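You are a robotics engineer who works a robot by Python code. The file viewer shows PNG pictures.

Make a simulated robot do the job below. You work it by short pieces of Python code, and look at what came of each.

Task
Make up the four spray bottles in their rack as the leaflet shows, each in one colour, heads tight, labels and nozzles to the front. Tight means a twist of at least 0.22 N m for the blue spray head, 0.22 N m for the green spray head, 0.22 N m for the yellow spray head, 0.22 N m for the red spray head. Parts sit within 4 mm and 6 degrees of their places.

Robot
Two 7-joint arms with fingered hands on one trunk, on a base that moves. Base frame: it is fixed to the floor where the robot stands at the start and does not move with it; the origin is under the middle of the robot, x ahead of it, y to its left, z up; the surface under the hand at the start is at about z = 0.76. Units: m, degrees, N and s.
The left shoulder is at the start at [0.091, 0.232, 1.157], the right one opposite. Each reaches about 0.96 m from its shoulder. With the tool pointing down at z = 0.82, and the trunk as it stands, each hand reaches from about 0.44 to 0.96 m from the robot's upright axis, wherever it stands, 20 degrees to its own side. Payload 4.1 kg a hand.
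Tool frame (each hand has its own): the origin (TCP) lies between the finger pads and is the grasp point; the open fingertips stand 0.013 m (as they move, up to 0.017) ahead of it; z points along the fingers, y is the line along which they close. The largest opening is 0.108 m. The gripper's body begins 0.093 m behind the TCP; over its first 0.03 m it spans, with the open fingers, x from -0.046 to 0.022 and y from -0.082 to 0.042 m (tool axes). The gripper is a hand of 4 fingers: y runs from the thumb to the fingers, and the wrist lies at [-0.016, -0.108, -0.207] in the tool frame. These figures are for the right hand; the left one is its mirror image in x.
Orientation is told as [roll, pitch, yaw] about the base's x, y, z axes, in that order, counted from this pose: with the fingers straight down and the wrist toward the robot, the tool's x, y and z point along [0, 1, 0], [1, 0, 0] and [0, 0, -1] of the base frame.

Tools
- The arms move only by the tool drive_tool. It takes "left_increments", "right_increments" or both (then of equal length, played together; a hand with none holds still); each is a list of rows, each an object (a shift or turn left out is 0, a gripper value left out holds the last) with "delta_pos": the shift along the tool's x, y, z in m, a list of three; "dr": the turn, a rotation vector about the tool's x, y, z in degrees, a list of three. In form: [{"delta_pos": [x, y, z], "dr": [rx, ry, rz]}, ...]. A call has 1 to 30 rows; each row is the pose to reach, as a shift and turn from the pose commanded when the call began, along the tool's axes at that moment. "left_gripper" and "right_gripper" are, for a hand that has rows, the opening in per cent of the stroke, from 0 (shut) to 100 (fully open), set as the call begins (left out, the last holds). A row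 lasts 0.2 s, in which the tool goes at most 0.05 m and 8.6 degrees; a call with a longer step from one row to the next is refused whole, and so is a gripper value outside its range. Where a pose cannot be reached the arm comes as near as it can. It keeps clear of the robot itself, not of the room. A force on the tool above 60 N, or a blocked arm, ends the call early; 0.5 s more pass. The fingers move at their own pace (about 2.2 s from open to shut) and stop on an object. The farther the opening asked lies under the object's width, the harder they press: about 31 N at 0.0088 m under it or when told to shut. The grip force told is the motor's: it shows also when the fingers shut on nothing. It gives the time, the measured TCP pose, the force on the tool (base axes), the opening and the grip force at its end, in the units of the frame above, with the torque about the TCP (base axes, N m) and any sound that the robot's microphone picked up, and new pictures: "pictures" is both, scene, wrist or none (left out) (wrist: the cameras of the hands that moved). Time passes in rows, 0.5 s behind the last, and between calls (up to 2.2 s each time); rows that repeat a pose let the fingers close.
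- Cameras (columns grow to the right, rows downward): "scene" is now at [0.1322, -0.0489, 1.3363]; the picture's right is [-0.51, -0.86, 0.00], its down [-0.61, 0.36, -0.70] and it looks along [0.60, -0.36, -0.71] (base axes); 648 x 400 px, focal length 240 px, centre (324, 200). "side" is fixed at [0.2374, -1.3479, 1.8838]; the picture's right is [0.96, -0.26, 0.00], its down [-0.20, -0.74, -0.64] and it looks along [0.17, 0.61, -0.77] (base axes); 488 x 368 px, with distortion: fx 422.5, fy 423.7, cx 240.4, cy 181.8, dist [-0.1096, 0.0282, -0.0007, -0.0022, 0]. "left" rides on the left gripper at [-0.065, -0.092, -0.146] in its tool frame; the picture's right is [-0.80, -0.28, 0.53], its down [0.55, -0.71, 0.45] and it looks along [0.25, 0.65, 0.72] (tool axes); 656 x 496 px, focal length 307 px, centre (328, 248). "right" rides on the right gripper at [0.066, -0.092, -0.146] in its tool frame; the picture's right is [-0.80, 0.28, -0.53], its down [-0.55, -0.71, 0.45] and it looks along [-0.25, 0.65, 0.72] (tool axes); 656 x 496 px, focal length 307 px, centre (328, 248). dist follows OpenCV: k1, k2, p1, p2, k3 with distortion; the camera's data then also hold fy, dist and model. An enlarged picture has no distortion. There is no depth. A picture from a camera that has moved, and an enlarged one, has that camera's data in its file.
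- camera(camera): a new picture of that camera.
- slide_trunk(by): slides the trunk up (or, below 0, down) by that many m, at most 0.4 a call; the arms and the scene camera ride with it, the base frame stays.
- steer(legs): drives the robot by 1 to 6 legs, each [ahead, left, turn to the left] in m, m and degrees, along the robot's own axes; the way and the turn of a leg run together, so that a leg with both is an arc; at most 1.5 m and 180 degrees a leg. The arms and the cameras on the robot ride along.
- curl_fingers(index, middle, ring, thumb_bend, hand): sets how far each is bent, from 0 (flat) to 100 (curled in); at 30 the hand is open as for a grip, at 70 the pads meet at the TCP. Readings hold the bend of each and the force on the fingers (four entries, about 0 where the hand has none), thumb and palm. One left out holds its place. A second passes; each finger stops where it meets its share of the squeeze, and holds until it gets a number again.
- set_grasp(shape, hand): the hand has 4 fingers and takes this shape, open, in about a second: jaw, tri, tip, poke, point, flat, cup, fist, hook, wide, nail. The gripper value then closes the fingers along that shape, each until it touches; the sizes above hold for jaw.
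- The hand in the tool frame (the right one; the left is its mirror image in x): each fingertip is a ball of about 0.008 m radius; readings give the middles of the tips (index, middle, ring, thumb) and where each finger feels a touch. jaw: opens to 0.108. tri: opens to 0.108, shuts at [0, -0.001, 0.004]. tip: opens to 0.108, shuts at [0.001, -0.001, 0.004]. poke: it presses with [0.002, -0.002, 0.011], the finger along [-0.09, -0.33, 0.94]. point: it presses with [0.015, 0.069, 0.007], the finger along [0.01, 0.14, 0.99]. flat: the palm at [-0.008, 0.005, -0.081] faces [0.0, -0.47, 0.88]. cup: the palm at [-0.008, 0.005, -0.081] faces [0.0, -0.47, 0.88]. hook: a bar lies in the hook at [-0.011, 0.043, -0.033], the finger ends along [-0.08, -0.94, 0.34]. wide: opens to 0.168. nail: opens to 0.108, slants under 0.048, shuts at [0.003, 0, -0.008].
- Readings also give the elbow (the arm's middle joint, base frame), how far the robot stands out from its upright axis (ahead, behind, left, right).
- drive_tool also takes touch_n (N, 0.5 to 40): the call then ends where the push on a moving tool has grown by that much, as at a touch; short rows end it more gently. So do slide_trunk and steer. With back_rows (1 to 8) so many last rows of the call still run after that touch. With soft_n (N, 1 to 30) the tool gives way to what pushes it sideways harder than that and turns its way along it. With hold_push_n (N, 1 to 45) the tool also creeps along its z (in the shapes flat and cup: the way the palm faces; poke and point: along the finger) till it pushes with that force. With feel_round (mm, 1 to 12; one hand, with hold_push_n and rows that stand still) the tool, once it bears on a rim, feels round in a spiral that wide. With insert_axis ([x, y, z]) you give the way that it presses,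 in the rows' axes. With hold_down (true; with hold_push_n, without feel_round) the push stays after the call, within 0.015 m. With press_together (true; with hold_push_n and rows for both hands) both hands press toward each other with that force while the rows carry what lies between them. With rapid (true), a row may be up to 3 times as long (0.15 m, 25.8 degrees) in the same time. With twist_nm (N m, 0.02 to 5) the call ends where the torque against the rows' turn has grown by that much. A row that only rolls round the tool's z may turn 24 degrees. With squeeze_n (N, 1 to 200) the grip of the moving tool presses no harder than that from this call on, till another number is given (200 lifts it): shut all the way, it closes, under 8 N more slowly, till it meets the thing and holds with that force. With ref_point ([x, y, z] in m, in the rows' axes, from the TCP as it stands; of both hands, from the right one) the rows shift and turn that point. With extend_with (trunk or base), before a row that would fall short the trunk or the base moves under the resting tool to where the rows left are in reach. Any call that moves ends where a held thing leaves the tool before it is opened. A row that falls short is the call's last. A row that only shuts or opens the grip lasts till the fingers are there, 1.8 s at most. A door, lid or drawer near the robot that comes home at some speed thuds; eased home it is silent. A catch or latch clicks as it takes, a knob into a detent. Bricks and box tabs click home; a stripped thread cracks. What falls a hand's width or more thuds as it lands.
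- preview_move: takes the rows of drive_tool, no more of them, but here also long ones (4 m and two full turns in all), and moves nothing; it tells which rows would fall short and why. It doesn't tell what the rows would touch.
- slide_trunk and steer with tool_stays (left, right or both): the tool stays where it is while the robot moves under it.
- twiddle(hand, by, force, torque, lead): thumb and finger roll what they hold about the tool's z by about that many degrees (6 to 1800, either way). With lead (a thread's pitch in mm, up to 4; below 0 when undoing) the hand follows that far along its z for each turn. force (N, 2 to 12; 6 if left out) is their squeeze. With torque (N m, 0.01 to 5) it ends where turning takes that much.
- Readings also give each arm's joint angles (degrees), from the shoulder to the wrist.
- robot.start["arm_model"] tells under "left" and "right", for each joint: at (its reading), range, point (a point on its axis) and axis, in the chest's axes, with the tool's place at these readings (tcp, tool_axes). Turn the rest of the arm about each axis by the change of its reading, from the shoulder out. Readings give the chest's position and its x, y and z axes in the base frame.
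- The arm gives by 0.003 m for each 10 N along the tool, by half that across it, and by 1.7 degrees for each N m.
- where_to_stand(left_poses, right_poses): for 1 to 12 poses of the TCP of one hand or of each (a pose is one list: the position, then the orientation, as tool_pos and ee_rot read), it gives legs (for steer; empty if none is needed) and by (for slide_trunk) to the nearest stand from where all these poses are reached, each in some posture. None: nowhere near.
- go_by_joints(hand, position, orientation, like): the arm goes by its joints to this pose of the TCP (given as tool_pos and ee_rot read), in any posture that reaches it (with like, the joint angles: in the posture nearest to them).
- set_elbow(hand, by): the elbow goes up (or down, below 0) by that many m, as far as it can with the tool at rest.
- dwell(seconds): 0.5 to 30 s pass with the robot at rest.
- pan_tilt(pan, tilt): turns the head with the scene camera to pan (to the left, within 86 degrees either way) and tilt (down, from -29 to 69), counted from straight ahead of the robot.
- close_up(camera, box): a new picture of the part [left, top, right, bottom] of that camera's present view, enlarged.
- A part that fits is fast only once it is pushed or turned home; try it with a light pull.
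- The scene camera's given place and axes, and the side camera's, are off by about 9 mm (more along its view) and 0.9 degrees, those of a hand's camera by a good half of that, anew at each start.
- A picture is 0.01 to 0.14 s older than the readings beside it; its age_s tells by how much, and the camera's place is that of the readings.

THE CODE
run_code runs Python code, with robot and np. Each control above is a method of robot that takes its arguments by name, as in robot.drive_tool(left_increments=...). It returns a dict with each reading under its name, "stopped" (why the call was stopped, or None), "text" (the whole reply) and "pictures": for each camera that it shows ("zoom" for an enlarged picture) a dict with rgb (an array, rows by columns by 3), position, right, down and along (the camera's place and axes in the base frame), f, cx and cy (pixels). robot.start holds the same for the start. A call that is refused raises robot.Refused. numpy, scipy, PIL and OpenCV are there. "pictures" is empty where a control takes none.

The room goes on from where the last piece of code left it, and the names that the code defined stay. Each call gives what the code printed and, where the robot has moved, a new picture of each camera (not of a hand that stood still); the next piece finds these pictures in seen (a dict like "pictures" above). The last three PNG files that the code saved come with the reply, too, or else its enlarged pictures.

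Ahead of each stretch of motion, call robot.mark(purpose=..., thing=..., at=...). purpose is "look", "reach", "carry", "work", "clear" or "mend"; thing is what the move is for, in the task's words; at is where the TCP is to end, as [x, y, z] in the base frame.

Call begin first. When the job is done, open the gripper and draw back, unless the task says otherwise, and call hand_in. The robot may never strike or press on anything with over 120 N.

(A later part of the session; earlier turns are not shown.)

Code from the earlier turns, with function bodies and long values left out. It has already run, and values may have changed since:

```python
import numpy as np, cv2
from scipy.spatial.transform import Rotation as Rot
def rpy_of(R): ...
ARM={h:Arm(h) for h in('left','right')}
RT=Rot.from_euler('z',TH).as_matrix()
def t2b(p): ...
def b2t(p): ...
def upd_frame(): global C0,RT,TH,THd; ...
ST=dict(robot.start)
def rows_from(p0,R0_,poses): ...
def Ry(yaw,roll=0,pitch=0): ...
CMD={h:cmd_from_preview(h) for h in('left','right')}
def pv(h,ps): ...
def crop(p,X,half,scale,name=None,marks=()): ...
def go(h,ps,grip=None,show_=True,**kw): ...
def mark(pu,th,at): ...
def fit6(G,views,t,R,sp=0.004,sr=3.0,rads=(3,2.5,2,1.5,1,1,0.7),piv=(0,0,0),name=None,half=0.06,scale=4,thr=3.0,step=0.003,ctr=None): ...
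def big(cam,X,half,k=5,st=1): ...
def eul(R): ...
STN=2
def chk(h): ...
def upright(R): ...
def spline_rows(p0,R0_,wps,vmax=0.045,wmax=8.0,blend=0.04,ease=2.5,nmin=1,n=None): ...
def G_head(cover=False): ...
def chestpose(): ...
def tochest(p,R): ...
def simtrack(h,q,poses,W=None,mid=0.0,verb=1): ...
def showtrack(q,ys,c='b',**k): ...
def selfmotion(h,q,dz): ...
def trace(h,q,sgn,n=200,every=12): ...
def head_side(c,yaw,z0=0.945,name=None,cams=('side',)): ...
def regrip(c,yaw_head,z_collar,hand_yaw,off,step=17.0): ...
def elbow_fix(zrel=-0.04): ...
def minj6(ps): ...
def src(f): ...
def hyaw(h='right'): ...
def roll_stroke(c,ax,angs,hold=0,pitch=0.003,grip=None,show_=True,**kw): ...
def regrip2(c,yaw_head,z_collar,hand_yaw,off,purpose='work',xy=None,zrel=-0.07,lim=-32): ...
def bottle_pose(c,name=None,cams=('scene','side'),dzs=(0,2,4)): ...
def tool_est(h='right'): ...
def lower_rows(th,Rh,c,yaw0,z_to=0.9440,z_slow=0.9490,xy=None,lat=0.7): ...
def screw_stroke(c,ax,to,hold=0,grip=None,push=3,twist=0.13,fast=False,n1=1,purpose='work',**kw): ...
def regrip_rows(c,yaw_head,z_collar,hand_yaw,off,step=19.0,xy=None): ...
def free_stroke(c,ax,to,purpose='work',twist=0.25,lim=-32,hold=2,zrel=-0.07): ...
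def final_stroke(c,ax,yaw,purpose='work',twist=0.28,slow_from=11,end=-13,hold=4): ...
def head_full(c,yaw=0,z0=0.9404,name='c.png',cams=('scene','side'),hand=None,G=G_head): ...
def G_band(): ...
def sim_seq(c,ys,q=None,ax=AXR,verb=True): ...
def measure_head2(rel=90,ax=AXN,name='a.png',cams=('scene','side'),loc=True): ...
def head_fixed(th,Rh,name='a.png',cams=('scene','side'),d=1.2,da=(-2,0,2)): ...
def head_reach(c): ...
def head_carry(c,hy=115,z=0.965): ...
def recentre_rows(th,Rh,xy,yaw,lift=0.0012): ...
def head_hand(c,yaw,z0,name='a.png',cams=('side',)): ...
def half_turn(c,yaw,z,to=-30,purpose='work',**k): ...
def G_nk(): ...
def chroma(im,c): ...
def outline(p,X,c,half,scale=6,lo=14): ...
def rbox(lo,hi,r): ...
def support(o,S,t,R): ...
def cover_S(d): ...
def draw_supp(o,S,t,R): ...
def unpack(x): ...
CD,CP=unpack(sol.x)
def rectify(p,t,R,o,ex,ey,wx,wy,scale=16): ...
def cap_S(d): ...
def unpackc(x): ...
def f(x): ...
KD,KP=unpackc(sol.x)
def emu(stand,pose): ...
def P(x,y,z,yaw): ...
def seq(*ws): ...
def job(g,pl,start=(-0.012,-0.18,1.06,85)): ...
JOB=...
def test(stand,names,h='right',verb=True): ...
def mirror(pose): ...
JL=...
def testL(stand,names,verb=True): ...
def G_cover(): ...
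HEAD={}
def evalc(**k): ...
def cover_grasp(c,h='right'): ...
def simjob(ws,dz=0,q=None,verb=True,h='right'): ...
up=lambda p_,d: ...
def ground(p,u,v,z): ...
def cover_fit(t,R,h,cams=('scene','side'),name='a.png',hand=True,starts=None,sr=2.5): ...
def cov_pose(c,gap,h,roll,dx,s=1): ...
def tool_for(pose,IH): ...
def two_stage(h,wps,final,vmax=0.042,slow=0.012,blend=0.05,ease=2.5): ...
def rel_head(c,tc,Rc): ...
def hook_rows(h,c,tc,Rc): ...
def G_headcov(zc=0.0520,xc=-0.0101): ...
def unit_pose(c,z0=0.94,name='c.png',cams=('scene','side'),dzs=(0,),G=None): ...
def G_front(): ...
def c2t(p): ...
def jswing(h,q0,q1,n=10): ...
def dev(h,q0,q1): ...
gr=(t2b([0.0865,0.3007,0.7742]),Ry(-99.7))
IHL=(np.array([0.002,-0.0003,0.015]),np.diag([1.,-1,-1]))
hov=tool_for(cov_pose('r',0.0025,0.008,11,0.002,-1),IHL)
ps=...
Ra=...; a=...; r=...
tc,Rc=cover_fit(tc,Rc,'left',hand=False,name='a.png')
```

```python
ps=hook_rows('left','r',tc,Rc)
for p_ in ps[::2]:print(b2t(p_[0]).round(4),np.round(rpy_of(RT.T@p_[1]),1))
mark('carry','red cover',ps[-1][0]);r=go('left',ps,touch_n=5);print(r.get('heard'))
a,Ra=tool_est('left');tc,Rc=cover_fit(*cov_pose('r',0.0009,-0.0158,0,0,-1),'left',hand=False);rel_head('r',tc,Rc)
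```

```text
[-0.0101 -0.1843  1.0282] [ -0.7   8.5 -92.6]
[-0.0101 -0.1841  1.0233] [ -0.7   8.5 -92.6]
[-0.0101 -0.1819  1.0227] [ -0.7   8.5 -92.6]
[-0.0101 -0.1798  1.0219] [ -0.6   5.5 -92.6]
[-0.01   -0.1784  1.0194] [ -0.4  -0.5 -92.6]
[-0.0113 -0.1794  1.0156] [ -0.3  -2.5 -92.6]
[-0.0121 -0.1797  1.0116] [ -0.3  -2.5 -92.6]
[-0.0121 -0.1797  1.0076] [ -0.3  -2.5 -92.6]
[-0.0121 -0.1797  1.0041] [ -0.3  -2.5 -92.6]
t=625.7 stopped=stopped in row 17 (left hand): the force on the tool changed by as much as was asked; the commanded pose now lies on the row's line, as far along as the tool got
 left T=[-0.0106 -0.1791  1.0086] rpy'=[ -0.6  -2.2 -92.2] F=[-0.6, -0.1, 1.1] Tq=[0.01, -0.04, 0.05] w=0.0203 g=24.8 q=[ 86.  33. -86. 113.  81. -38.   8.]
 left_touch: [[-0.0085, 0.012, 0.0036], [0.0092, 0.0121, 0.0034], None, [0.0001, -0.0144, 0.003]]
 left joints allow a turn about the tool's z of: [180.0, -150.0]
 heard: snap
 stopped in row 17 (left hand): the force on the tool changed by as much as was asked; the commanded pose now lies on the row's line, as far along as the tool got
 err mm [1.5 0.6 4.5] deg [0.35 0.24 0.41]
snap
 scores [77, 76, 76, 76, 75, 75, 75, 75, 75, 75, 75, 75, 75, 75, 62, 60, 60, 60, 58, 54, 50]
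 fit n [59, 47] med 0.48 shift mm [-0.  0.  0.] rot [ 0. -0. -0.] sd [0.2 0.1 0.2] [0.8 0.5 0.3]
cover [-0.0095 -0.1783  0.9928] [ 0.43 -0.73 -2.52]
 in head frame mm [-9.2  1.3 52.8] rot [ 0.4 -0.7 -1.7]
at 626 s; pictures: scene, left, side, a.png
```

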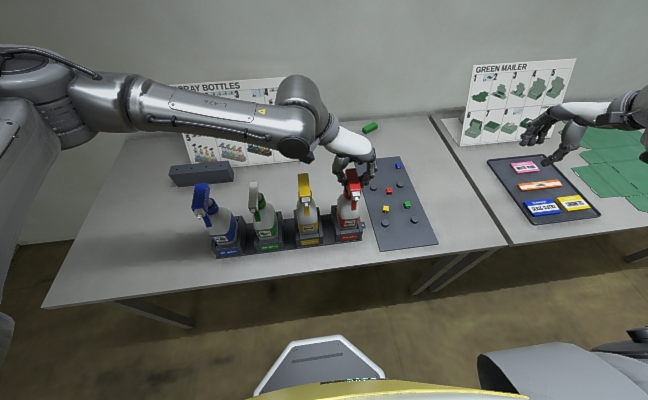

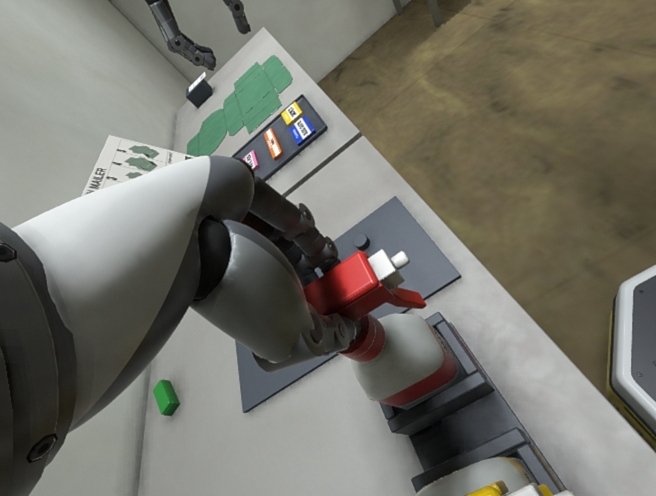

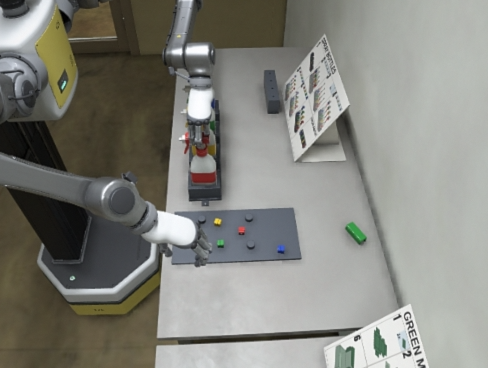

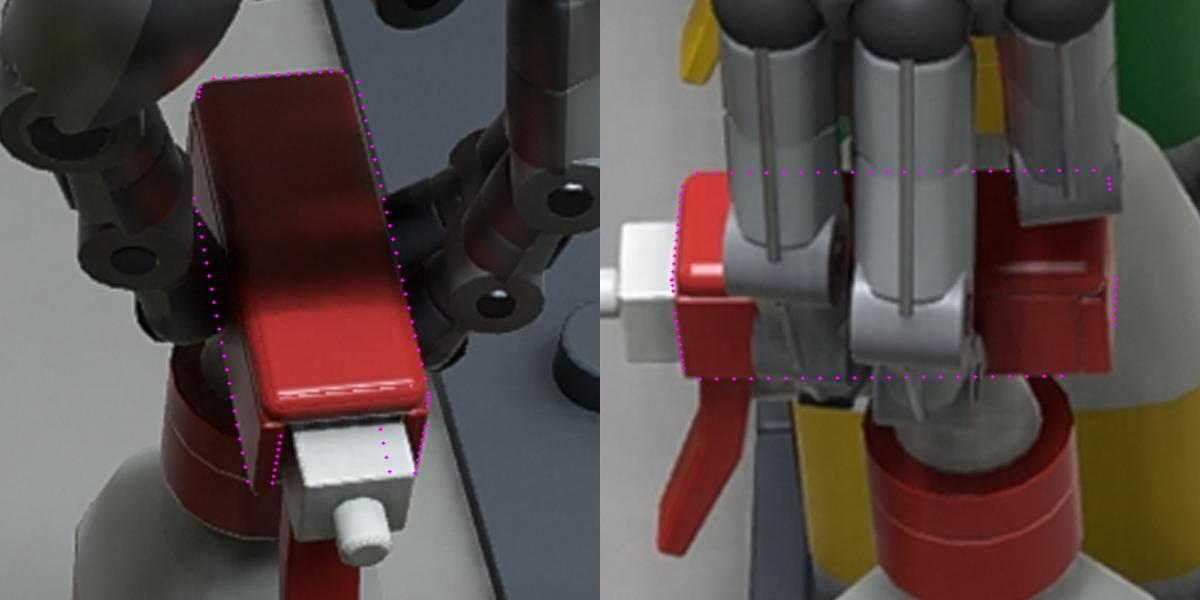

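```python
tb,Rb=unit_pose('r');p0=CMD['left'];print(b2t(p0[0]))
mark('work','red cover',p0[0]+[0,0,0.004])
r=go('left',[up(p0,0.0015),up(p0,0.003),up(p0,0.004)])
tb,Rb=unit_pose('r',dzs=(0,2,4))
```

```text
unit r [-0.0001 -0.1787  0.9401] [-0.48  0.09 -0.81]
[-0.0118 -0.18    1.0074]
t=626.8 stopped=None
 left T=[-0.0116 -0.1794  1.0115] rpy'=[ -0.6  -2.3 -92.2] F=[-0.7, 0.2, -1.7] Tq=[0.06, -0.06, 0.03] w=0.0203 g=25.1 q=[ 86.  33. -85. 113.  81. -38.   8.]
 left_touch: [[-0.0088, 0.0125, 0.0041], [0.0087, 0.0116, 0.0039], None, [0.0007, -0.0152, 0.0021]]
 left joints allow a turn about the tool's z of: [180.0, -150.0]
 err mm [0.3 0.7 0.1] deg [0.24 0.25 0.42]
unit r [-0.0004 -0.1783  0.943 ] [-0.65  0.05 -0.69]
at 627 s; pictures: scene, left, side, c.png
```

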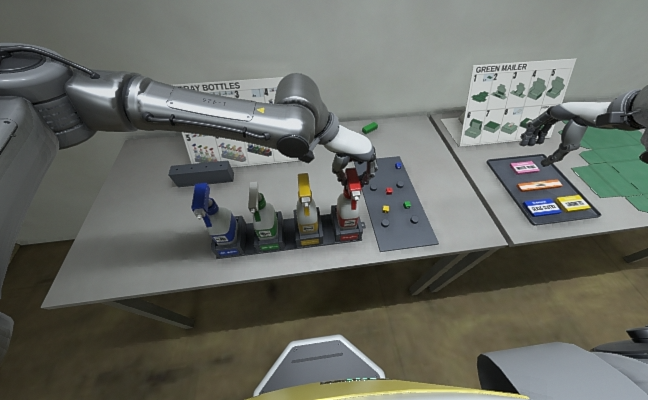

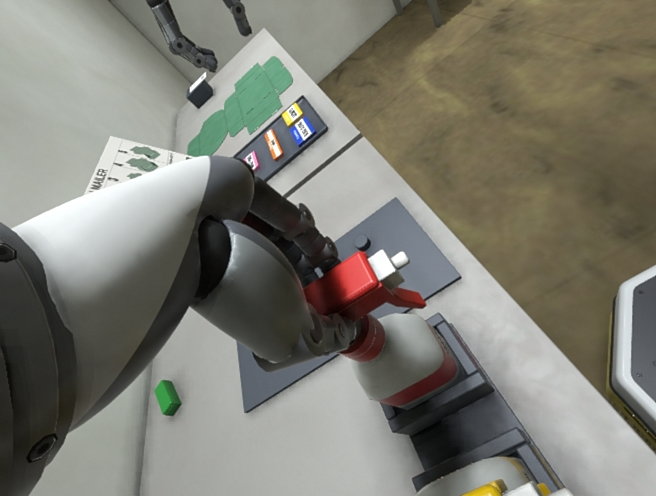

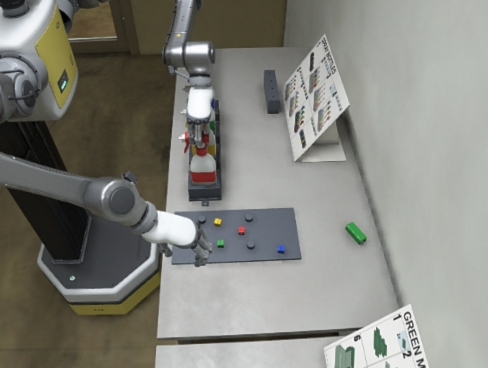

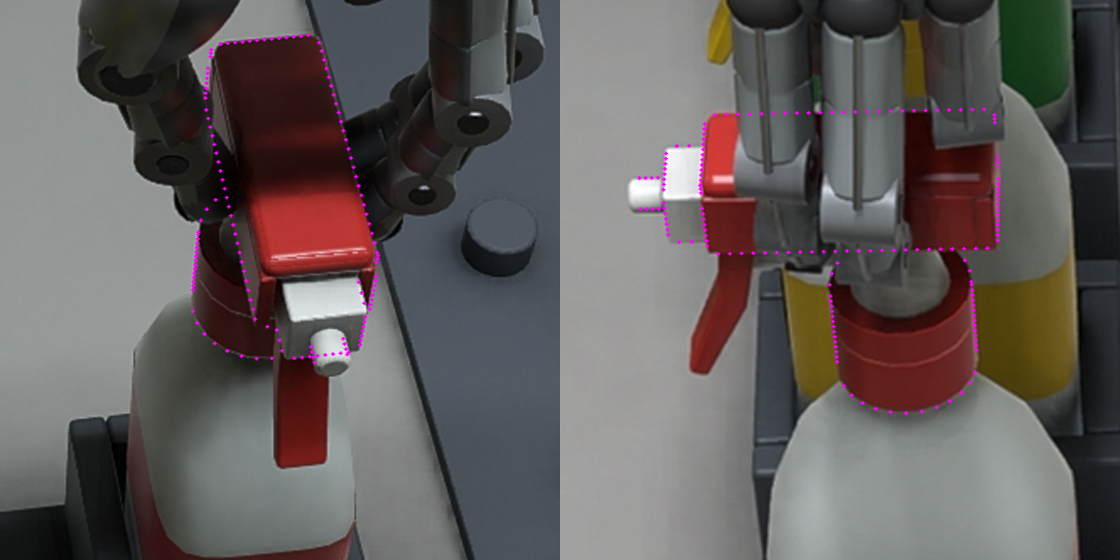

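```python
p1=CMD['left'];pd=(p1[0]+RT@[0.0002,-0.0012,-0.0041],p1[1])
mark('work','red cover',pd[0])
r=go('left',[(p1[0]+(pd[0]-p1[0])*u,p1[1]) for u in (0.45,0.85,1)])
mark('clear','red cover',pd[0])
r=go('left',[pd],grip=46)
tb,Rb=unit_pose('r')
tc,Rc=cover_fit(*cov_pose('r',0.0009,-0.0158,0,0,-1),'left',hand=False);HEAD['r']=(tb*[1,1,0]+[0,0,0.94],upright(Rb));rel_head('r',tc,Rc)
```

```text
t=627.9 stopped=None
 left T=[-0.0122 -0.1814  1.0073] rpy'=[ -0.5  -2.2 -92.4] F=[-0.7, -0.2, 1.6] Tq=[0.05, 0.01, 0.03] w=0.0203 g=25.2 q=[ 86.  33. -86. 113.  81. -38.   8.]
 left_touch: [[-0.0085, 0.0121, 0.0041], [0.009, 0.0118, 0.004], None, [0.0007, -0.0153, 0.0034]]
 left joints allow a turn about the tool's z of: [180.0, -150.0]
 err mm [-0.6 -0.2  0. ] deg [0.33 0.14 0.23]
t=629.6 stopped=None
 left T=[-0.0121 -0.1815  1.0069] rpy'=[ -0.5  -2.3 -92.4] F=[-0.5, -0.3, -0.7] Tq=[0.01, 0.02, 0.04] w=0.0509 g=0.0 q=[ 86.  33. -86. 113.  81. -38.   8.]
 left_mean force: [-0.09, 0.04, 0.46]
 right_mean force: [-0.04, 0.07, 0.17]
 left joints allow a turn about the tool's z of: [180.0, -150.0]
 err mm [-0.5 -0.3 -0.4] deg [0.23 0.15 0.23]
unit r [-0.0003 -0.1801  0.9401] [ 0.   -0.04 -1.32]
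 scores [88, 88, 87, 87, 87, 87, 87, 87, 87, 87, 87, 87, 87, 87, 87, 87, 87, 87, 86, 86, 86]
 fit n [65, 41] med 0.33 shift mm [ 0. -0.  0.] rot [-0.1  0.  -0. ] sd [0.2 0.1 0.2] [0.7 0.5 0.2]
cover [-0.0101 -0.1798  0.9926] [-0.37  0.12 -1.75]
 in head frame mm [-9.7  0.  52.6] rot [-0.4  0.1 -0.4]
at 630 s; pictures: scene, left, side, c.png, a.png
```

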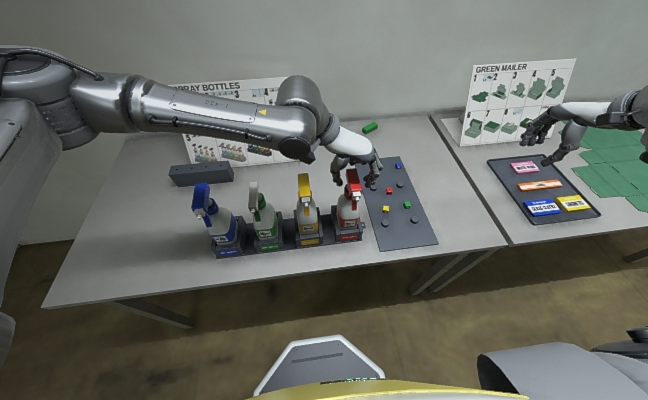

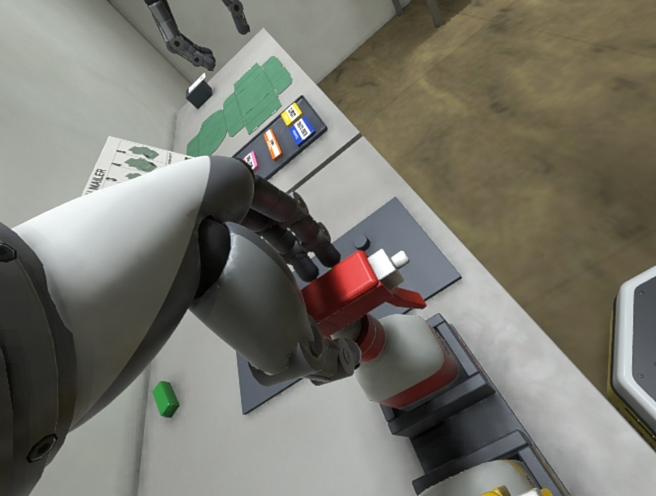

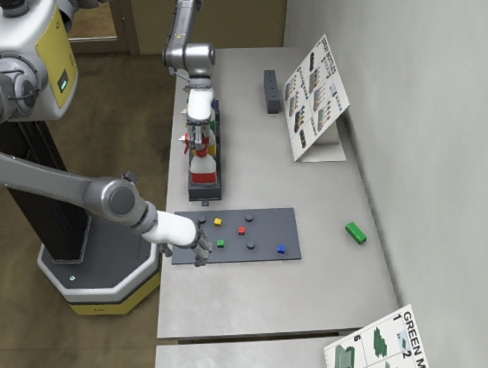

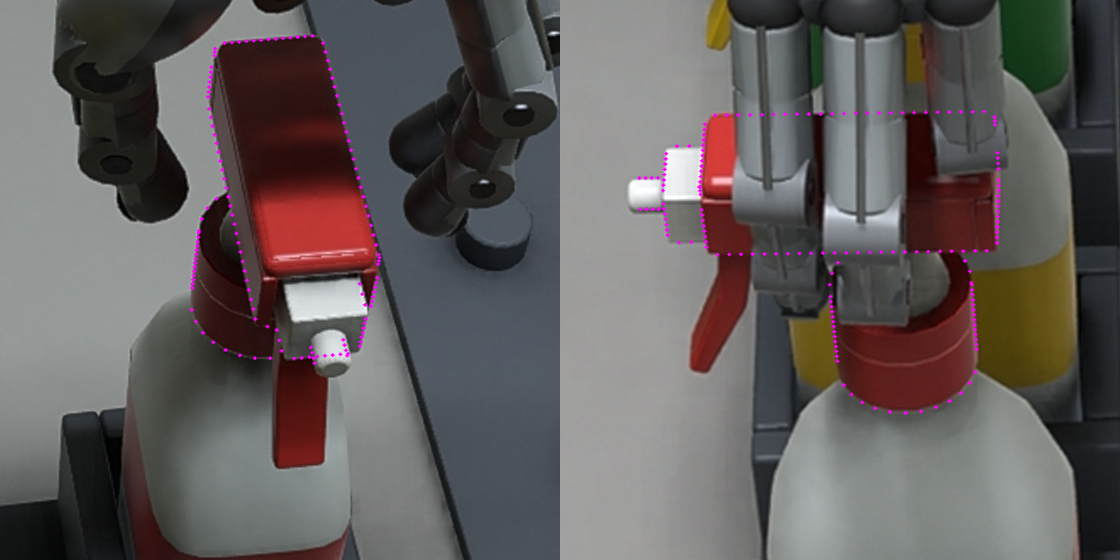

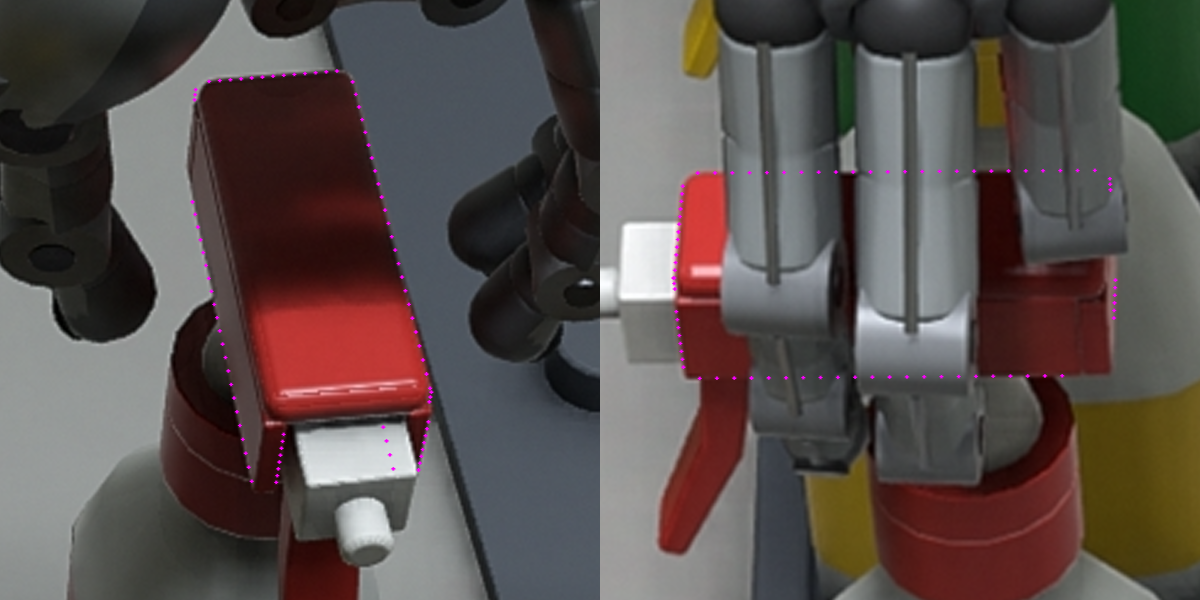

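```python
r=robot.preview_move(left_increments=[dict(delta_pos=[0,0,-0.05])]);print(r['text']);print(ST['stands out'],ST['trunk travel left (down, up)'])
p_=big('scene',t2b([-0.05,-0.65,0.3]),0.5,2,STN);q=crop(p_,t2b([-0.05,-0.65,0.3]),0.5,1,name='a.png',marks=[[t2b([x,y,0]) for x in(-0.2,-0.1,0,0.1) for y in np.arange(-1.0,-0.3,0.1)]])
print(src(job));print(JL.keys(),JOB.keys());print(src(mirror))
```

```text
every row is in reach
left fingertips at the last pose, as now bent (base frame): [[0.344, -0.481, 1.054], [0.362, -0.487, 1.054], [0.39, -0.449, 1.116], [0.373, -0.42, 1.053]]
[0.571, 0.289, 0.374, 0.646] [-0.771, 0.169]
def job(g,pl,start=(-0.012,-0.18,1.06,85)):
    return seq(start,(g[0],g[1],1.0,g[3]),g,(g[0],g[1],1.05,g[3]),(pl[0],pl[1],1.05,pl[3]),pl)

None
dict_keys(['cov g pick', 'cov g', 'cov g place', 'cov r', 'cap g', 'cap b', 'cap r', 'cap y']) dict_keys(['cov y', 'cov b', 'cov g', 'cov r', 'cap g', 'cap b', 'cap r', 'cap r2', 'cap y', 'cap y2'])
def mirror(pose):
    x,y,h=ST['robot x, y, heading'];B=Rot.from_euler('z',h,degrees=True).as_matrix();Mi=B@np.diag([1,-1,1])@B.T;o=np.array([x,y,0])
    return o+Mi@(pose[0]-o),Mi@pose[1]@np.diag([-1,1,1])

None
at 630 s; pictures: scene, side, a.png
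```

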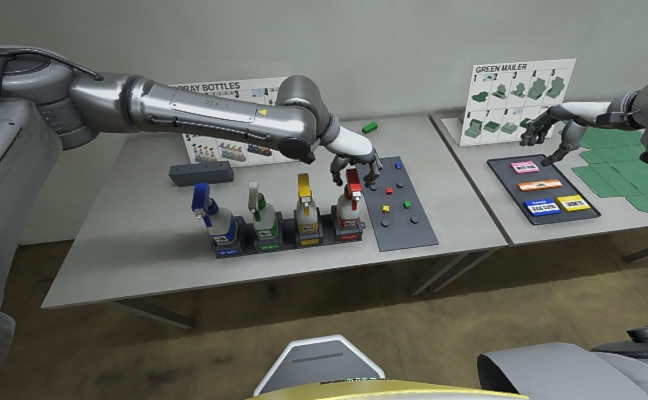

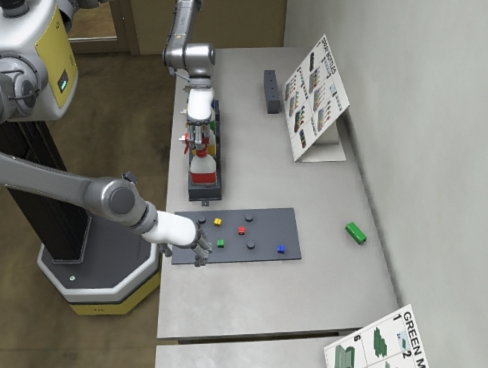

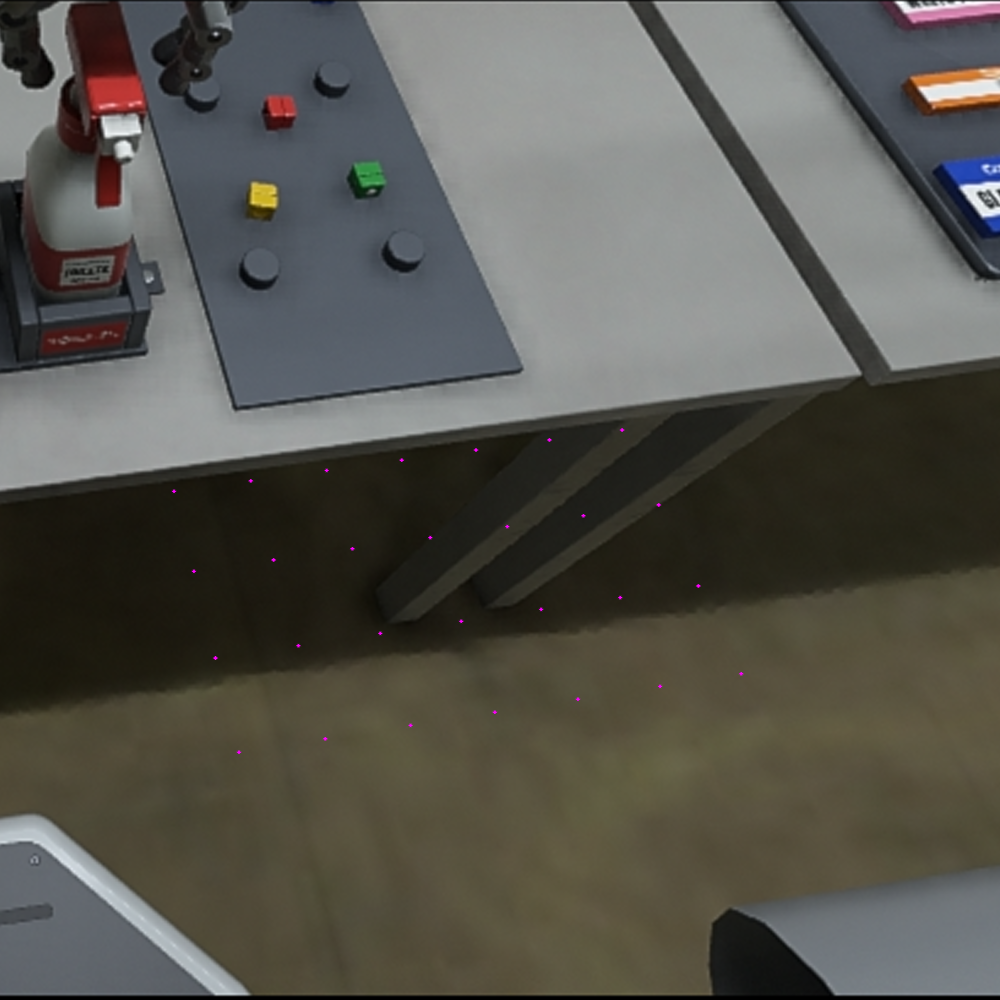

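```python
def unemu(stand,p):
    x,y,h=ST['robot x, y, heading'];s=t2b([stand[0],stand[1],0]);D=Rot.from_euler('z',h-(stand[2]+THd),degrees=True).as_matrix()
    return D.T@(p+[0,0,stand[3]]-np.array([x,y,0]))+s
OBS=np.array([[x,y,z] for y in(0.18,0.06,-0.06,-0.18) for x,z in((-0.06,1.0),(-0.03,1.01),(0.02,1.01),(0,0.95),(0,0.9))])
def segd(a,b,Q):
    d=b-a;u=np.clip((Q-a)@d/(d@d),0,1);return np.linalg.norm(Q-a-u[:,None]*d,axis=1).min()
def armsim(stand,q0,poses,h='left',every=2,verb=True):
    c,A=chestpose();o=simtrack(h,np.array(q0),[emu(stand,p_) for p_ in poses]);mn=9
    for i,((q,e,el),p_) in enumerate(zip(o,poses)):
        PP=ARM[h].fk(np.radians(q),True)[2];W=[b2t(unemu(stand,c+A@PP[k])) for k in(1,3,5)]
        d=min(segd(W[0],W[1],OBS),segd(W[1],W[2],OBS));mn=min(mn,d)
        if verb and(i%every==0 or i==len(poses)-1):print(b2t(p_[0]).round(3),round(rpy_of(RT.T@p_[1])[2]),q.round(0),'e%.3f'%e,'el',W[1].round(2),'d %.3f'%d)
    return np.radians(o[-1][0]),mn
C1=(-0.42,-0.50,-15,-0.14)
def ride(stand,pose):
    x,y,h=ST['robot x, y, heading'];D=Rot.from_euler('z',h-(stand[2]+THd),degrees=True).as_matrix();return unemu(stand,pose[0]),D.T@pose[1]
lift=up(CMD['left'],0.075);s0=ride(C1,lift);print(b2t(s0[0]),rpy_of(RT.T@s0[1]))
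qL=np.radians(ST['left_joint angles']);qL=np.radians(simtrack('left',qL,[lift])[-1][0])
gg=cover_grasp('g','left');hovg=tool_for(cov_pose('g',0.0025,0.008,11,0.002,-1),IHL)
ps1=spline_rows(*s0,[P(0.3,-0.55,0.93,-30),up(gg,0.08),gg],blend=0.06);q,mn=armsim(C1,qL,ps1,every=3)
ps2=spline_rows(*gg,[up(gg,0.06),P(0.33,-0.25,1.08,-20),P(0.12,0.02,1.1,-80),up(hovg,0.045),hovg],blend=0.06);q,mn=armsim(C1,q,ps2,every=2)
```

```text
[ 0.0363 -0.7692  0.9423] [  -0.3427   -2.5274 -107.4335]
[ 0.044 -0.763  0.942] -105 [ 91.  36. -81. 114.  89. -42.   8.] e0.000 el [ 0.12 -0.31  1.19] d 0.206
[ 0.12  -0.699  0.938] -83 [ 88.  47. -83. 118.  73. -43.  31.] e0.000 el [ 0.11 -0.24  1.19] d 0.181
[ 0.202 -0.631  0.935] -59 [ 85.  54. -83. 117.  63. -49.  50.] e0.000 el [ 0.1  -0.19  1.18] d 0.163
[ 0.283 -0.563  0.929] -35 [ 82.  58. -83. 112.  57. -57.  65.] e0.000 el [ 0.09 -0.17  1.17] d 0.155
[ 0.359 -0.495  0.905] -11 [ 79.  57. -84. 102.  53. -63.  78.] e0.000 el [ 0.09 -0.16  1.16] d 0.143
[ 0.432 -0.427  0.873] 13 [ 77.  53. -85.  85.  53. -69.  89.] e0.000 el [ 0.1  -0.18  1.13] d 0.127
[ 0.477 -0.385  0.792] 28 [ 72.  44. -87.  65.  52. -66.  95.] e0.000 el [ 0.11 -0.22  1.08] d 0.102
[ 0.477 -0.385  0.773] 28 [ 71.  43. -88.  64.  51. -64.  95.] e0.000 el [ 0.1  -0.23  1.07] d 0.097
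[ 0.477 -0.385  0.787] 28 [ 72.  44. -87.  65.  52. -66.  95.] e0.000 el [ 0.11 -0.23  1.08] d 0.100
[ 0.458 -0.368  0.865] 22 [ 76.  54. -85.  79.  54. -68.  90.] e0.000 el [ 0.1  -0.17  1.13] d 0.122
[ 0.416 -0.33   0.935] 8 [ 78.  69. -83.  95.  58. -65.  78.] e0.000 el [ 0.06 -0.1   1.18] d 0.156
[ 0.375 -0.291  1.005] -5 [ 81.  81. -80. 105.  68. -60.  60.] e0.000 el [ 0.01 -0.04  1.22] d 0.192
[ 0.33  -0.247  1.068] -20 [ 85.  92. -76. 108.  85. -58.  36.] e0.000 el [-0.05 -0.    1.25] d 0.219
[ 0.275 -0.179  1.085] -36 [ 84. 104. -73. 109. 106. -57.   5.] e0.000 el [-0.12  0.03  1.26] d 0.239
[ 0.22  -0.108  1.09 ] -51 [ 83. 112. -73. 103. 127. -64. -28.] e0.000 el [-0.17  0.05  1.27] d 0.253
[ 0.165 -0.037  1.096] -67 [ 84. 117. -75.  94. 139. -78. -55.] e0.000 el [-0.2   0.06  1.27] d 0.260
[0.098 0.022 1.095] -81 [ 84. 122. -77.  90. 142. -92. -73.] e0.000 el [-0.24  0.06  1.27] d 0.266
[0.014 0.049 1.079] -89 [ 84. 132. -79. 101. 139. -95. -81.] e0.000 el [-0.31  0.06  1.27] d 0.275
[-0.01   0.056  1.036] -91 [ 83. 136. -84. 107. 136. -90. -86.] e0.000 el [-0.33  0.06  1.27] d 0.257
[-0.01   0.056  1.033] -91 [ 83. 136. -85. 107. 136. -90. -87.] e0.000 el [-0.33  0.06  1.27] d 0.254
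at 630 s; pictures: none, as the robot has not moved
```

```python
def prev(stand,poses,h='left'):
    t=robot.preview_move(**{h+'_increments':rows_from(*CMD[h],[lift]+[emu(stand,p_) for p_ in poses])})['text'].split('\n')[0];return 'ok' if 'short' not in t else t[26:120]
def coarse(start,wps,n=2):
    out=[];a=start
    for b in wps:
        for u in np.arange(1,n+1)/n:out.append((a[0]+(b[0]-a[0])*u,Rot.from_rotvec(Rot.from_matrix(b[1]@a[1].T).as_rotvec()*u).as_matrix()@a[1]))
        a=b
    return out
def capT(c,z=0.7785):
    t,R=KP[c];X=t+R@[-0.0096,0,0];return (X*[1,1,0]+[0,0,z],Ry(eul(R)[2]-90))
def pinT(c,gap=0.0):
    th,Rh=HEAD[c];return (th+Rh@[-0.0549-0.0096-gap,0,0.0613+0.004],Ry(eul(Rh)[2]-90))
import itertools,time
t0=time.time()
for x,y,hd,tz in itertools.product((-0.41,),(-0.52,-0.58),(-15,0),(-0.14,-0.09)):
    S=(x,y,hd,tz);s0=ride(S,lift)
    w=[P(0.3,-0.55,0.93,-30),up(gg,0.08),gg,up(gg,0.06),P(0.33,-0.25,1.08,-20),P(0.12,0.02,1.1,-80),up(hovg,0.045),up(hovg,-0.025)]
    ps=coarse(s0,w,3);q,mn=armsim(S,qL,ps,verb=False);print(S,'clear %.3f'%mn,np.degrees(q).round(0),prev(S,ps))
print(time.time()-t0)
```

```text
(-0.41, -0.52, -15, -0.14) clear 0.100 [ 83. 137. -90. 106. 134. -88. -91.] ok
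(-0.41, -0.52, -15, -0.09) clear 0.118 [ 74. 135. -93. 107. 136. -78. -97.] ok
(-0.41, -0.52, 0, -0.14) clear 0.128 [ 69. 115. -70. 105. 136. -84. -86.] ok
(-0.41, -0.52, 0, -0.09) clear 0.140 [  99.  114. -105.  107.  131.  -79.  -87.] ok
(-0.41, -0.58, -15, -0.14) clear 0.115 [  81.  133.  -92.   93.  135.  -92. -101.] ok
(-0.41, -0.58, -15, -0.09) clear 0.131 [  72.  131.  -95.   94.  138.  -82. -107.] ok
(-0.41, -0.58, 0, -0.14) clear 0.133 [ 67. 113. -70.  93. 135. -89. -94.] ok
(-0.41, -0.58, 0, -0.09) clear 0.144 [ 59. 112. -70.  95. 135. -82. -98.] ok
3.1093881130218506
at 630 s; pictures: scene, side
```

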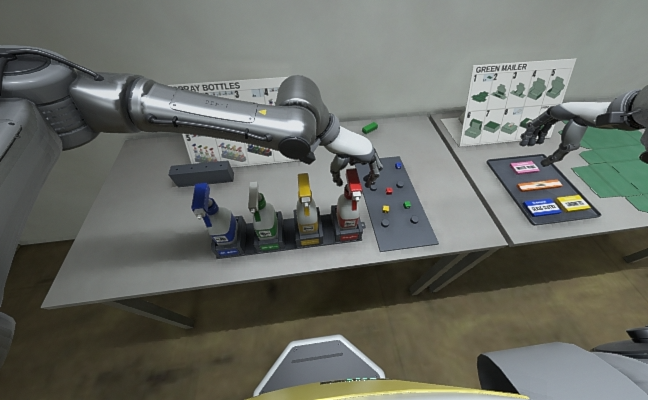

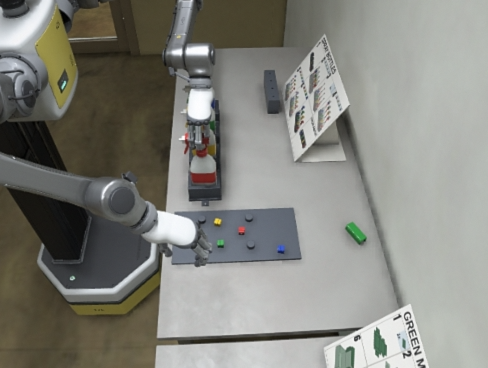

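```python
def capjob(c,S,start):
    g=capT(c);pl=pinT(c);ho=pinT(c,0.02);yg=eul(KP[c][1])[2]-90;tg=b2t(g[0]);tp=b2t(ho[0])
    mid=P(max(tg[0],0.12),(tg[1]+tp[1])/2 if c in 'bg' else tg[1]+0.03,1.08,(yg-90)/2)
    return coarse(start,[P(max(tg[0],0.15),tg[1]+0.05,1.06,(yg-90)/2),up(g,0.08),g,up(g,0.08),mid,up(ho,0.06),ho,pl],2)
t0=time.time();res={}
for x,y,hd,tz in itertools.product((-0.41,-0.45),(-0.50,-0.58),(-10,5,20),(-0.14,-0.08)):
    S=(x,y,hd,tz);s0=ride(S,lift)
    w=[P(0.3,-0.55,0.93,-30),up(gg,0.08),gg,up(gg,0.06),P(0.33,-0.25,1.08,-20),P(0.12,0.02,1.1,-80),up(hovg,0.045),up(hovg,-0.025)]
    o=[prev(S,coarse(s0,w,3))]
    for c in 'bgyr':o.append(prev(S,coarse(s0,[P(0.25,-0.4,1.06,-70)],2)+capjob(c,S,P(0.25,-0.4,1.06,-70))))
    res[S]=o;print(S,[a[:2] if a=='ok' else '--' for a in o])
print(time.time()-t0)
```

```text
(-0.41, -0.5, -10, -0.14) ['ok', 'ok', 'ok', '--', '--']
(-0.41, -0.5, -10, -0.08) ['ok', 'ok', 'ok', '--', '--']
(-0.41, -0.5, 5, -0.14) ['--', 'ok', 'ok', '--', 'ok']
(-0.41, -0.5, 5, -0.08) ['--', 'ok', 'ok', '--', 'ok']
(-0.41, -0.5, 20, -0.14) ['--', 'ok', 'ok', 'ok', 'ok']
(-0.41, -0.5, 20, -0.08) ['--', 'ok', 'ok', 'ok', 'ok']
(-0.41, -0.58, -10, -0.14) ['ok', 'ok', 'ok', '--', '--']
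(-0.41, -0.58, -10, -0.08) ['ok', 'ok', 'ok', '--', '--']
(-0.41, -0.58, 5, -0.14) ['ok', 'ok', 'ok', '--', 'ok']
(-0.41, -0.58, 5, -0.08) ['--', 'ok', 'ok', '--', 'ok']
(-0.41, -0.58, 20, -0.14) ['--', '--', 'ok', 'ok', 'ok']
(-0.41, -0.58, 20, -0.08) ['--', 'ok', 'ok', 'ok', 'ok']
(-0.45, -0.5, -10, -0.14) ['ok', 'ok', 'ok', '--', 'ok']
(-0.45, -0.5, -10, -0.08) ['--', 'ok', 'ok', '--', 'ok']
(-0.45, -0.5, 5, -0.14) ['--', 'ok', 'ok', '--', 'ok']
(-0.45, -0.5, 5, -0.08) ['--', 'ok', 'ok', 'ok', 'ok']
(-0.45, -0.5, 20, -0.14) ['--', '--', 'ok', 'ok', 'ok']
(-0.45, -0.5, 20, -0.08) ['--', '--', 'ok', 'ok', 'ok']
(-0.45, -0.58, -10, -0.14) ['ok', '--', 'ok', '--', 'ok']
(-0.45, -0.58, -10, -0.08) ['ok', 'ok', 'ok', '--', 'ok']
(-0.45, -0.58, 5, -0.14) ['--', 'ok', 'ok', 'ok', 'ok']
(-0.45, -0.58, 5, -0.08) ['--', 'ok', 'ok', 'ok', 'ok']
(-0.45, -0.58, 20, -0.14) ['--', '--', 'ok', 'ok', 'ok']
(-0.45, -0.58, 20, -0.08) ['--', '--', 'ok', 'ok', 'ok']
29.917075157165527
at 630 s; pictures: scene, side
```

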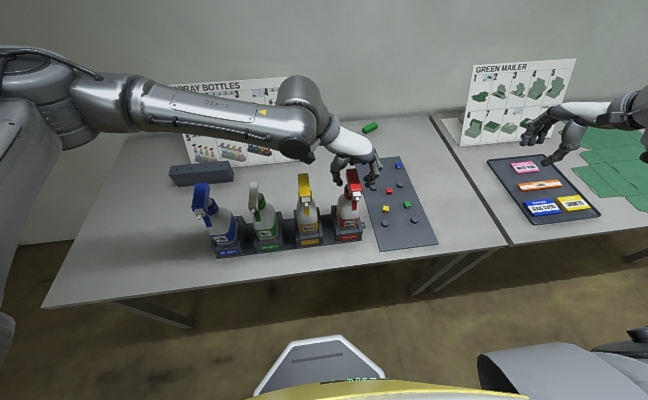

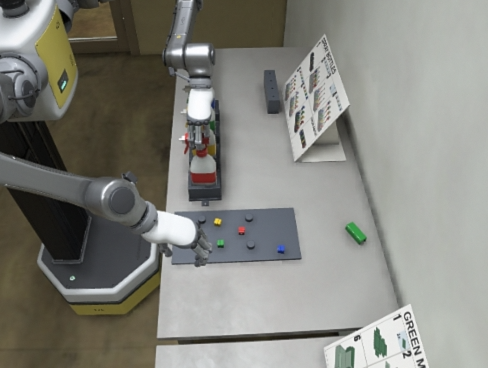

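```python
print(res[(-0.41,-0.58,5,-0.14)]);print(res[(-0.41,-0.5,5,-0.08)]);print(res[(-0.45,-0.5,-10,-0.08)])
def capposes(S,cs='bgyr'):
    s0=ride(S,lift);c_,A=chestpose()
    for c in cs:
        ps=coarse(s0,[P(0.25,-0.4,1.06,-70)],2)+capjob(c,S,P(0.25,-0.4,1.06,-70))
        o=simtrack('left',qL,[emu(S,p_) for p_ in ps]);q,mn=armsim(S,qL,ps,verb=False)
        print(' ',c,'grasp',o[7][0].round(0),'place',o[-1][0].round(0),'emax %.3f'%max(x[1] for x in o),'clear %.3f'%mn,prev(S,ps))
for S in((-0.45,-0.5,5,-0.08),(-0.45,-0.58,5,-0.08),(-0.42,-0.54,15,-0.08),(-0.47,-0.54,5,-0.08)):
    print(S);capposes(S)
```

```text
['ok', 'ok', 'ok', ': row 6, 7, 8, 9, 10, 11, 12, 13 (row 6: joint 4, 6 at its end (1 is at the shoulder); short b', 'ok']
[': row 7, 8, 9, 10, 11, 12, 13 (row 7: the arm is stretched; short by 0.013 m and 3.0 degrees; ', 'ok', 'ok', ': row 7, 8, 9, 10, 11, 12, 13 (row 7: joint 6, 7 at its end (1 is at the shoulder); short by 0', 'ok']
[': row 10 (row 10: the arm is stretched; short by 0.009 m and 0.0 degrees; another posture of t', 'ok', 'ok', ': row 6, 7, 8, 9, 10, 11, 12, 13, 14, 15, 16, 17, 18, 19 (row 6: joint 4, 6 at its end (1 is a', 'ok']
(-0.45, -0.5, 5, -0.08)
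  b grasp [ 70.  27. -73.  64. 111. -60. -65.] place [  57.  101.  -66.   75.  142.  -93. -105.] emax 0.000 clear 0.063 ok
  g grasp [ 64.  50. -87. 117.  80. -37. -20.] place [ 63. 107. -71. 101. 143. -79. -94.] emax 0.000 clear 0.028 ok
  y grasp [  66.   36.  -94.  122.   54. -112.  171.] place [ 82. 107. -86. 121. 140. -65. -77.] emax 0.009 clear 0.042 ok
  r grasp [ 59.  47. -92. 119.  19. -69.  95.] place [ 79. 100. -77. 136. 131. -54. -56.] emax 0.000 clear 0.022 ok
(-0.45, -0.58, 5, -0.08)
  b grasp [ 68.  34. -72.  65. 114. -63. -72.] place [  59.   90.  -64.   47.  134. -108. -116.] emax 0.000 clear 0.074 ok
  g grasp [ 61.  59. -84. 117.  92. -38. -36.] place [  60.  103.  -70.   84.  143.  -89. -103.] emax 0.000 clear 0.038 ok
  y grasp [  64.   48.  -96.  126.   49. -107.  165.] place [ 81. 107. -88. 109. 142. -74. -89.] emax 0.000 clear 0.067 ok
  r grasp [ 53.  57. -88. 120.  18. -61.  88.] place [ 76. 105. -78. 127. 138. -62. -71.] emax 0.000 clear 0.037 ok
(-0.42, -0.54, 15, -0.08)
  b grasp [ 72.  18. -73.  60. 111. -64. -70.] place [  63.   86.  -61.   65.  133. -102. -104.] emax 0.000 clear 0.065 ok
  g grasp [ 66.  44. -86. 115.  86. -41. -29.] place [ 64.  94. -65.  94. 138. -87. -93.] emax 0.000 clear 0.030 ok
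  y grasp [  71.   31.  -99.  122.   53. -108.  168.] place [ 78.  96. -79. 115. 139. -71. -79.] emax 0.000 clear 0.058 ok
  r grasp [ 60.  42. -92. 117.  19. -66.  88.] place [ 77.  91. -72. 131. 132. -60. -60.] emax 0.000 clear 0.025 ok
(-0.47, -0.54, 5, -0.08)
  b grasp [ 70.  27. -71.  57. 113. -64. -73.] place [  58.   93.  -64.   59.  137. -101. -109.] emax 0.000 clear 0.074 ok
  g grasp [ 63.  54. -84. 113.  90. -38. -31.] place [ 61. 102. -68.  90. 142. -85. -97.] emax 0.000 clear 0.035 ok
  y grasp [  68.   41.  -97.  121.   53. -106.  167.] place [ 80. 105. -85. 112. 141. -70. -83.] emax 0.000 clear 0.066 ok
  r grasp [ 58.  51. -90. 116.  20. -63.  90.] place [ 77. 100. -76. 129. 135. -59. -64.] emax 0.000 clear 0.034 ok
at 630 s; pictures: scene, side
```

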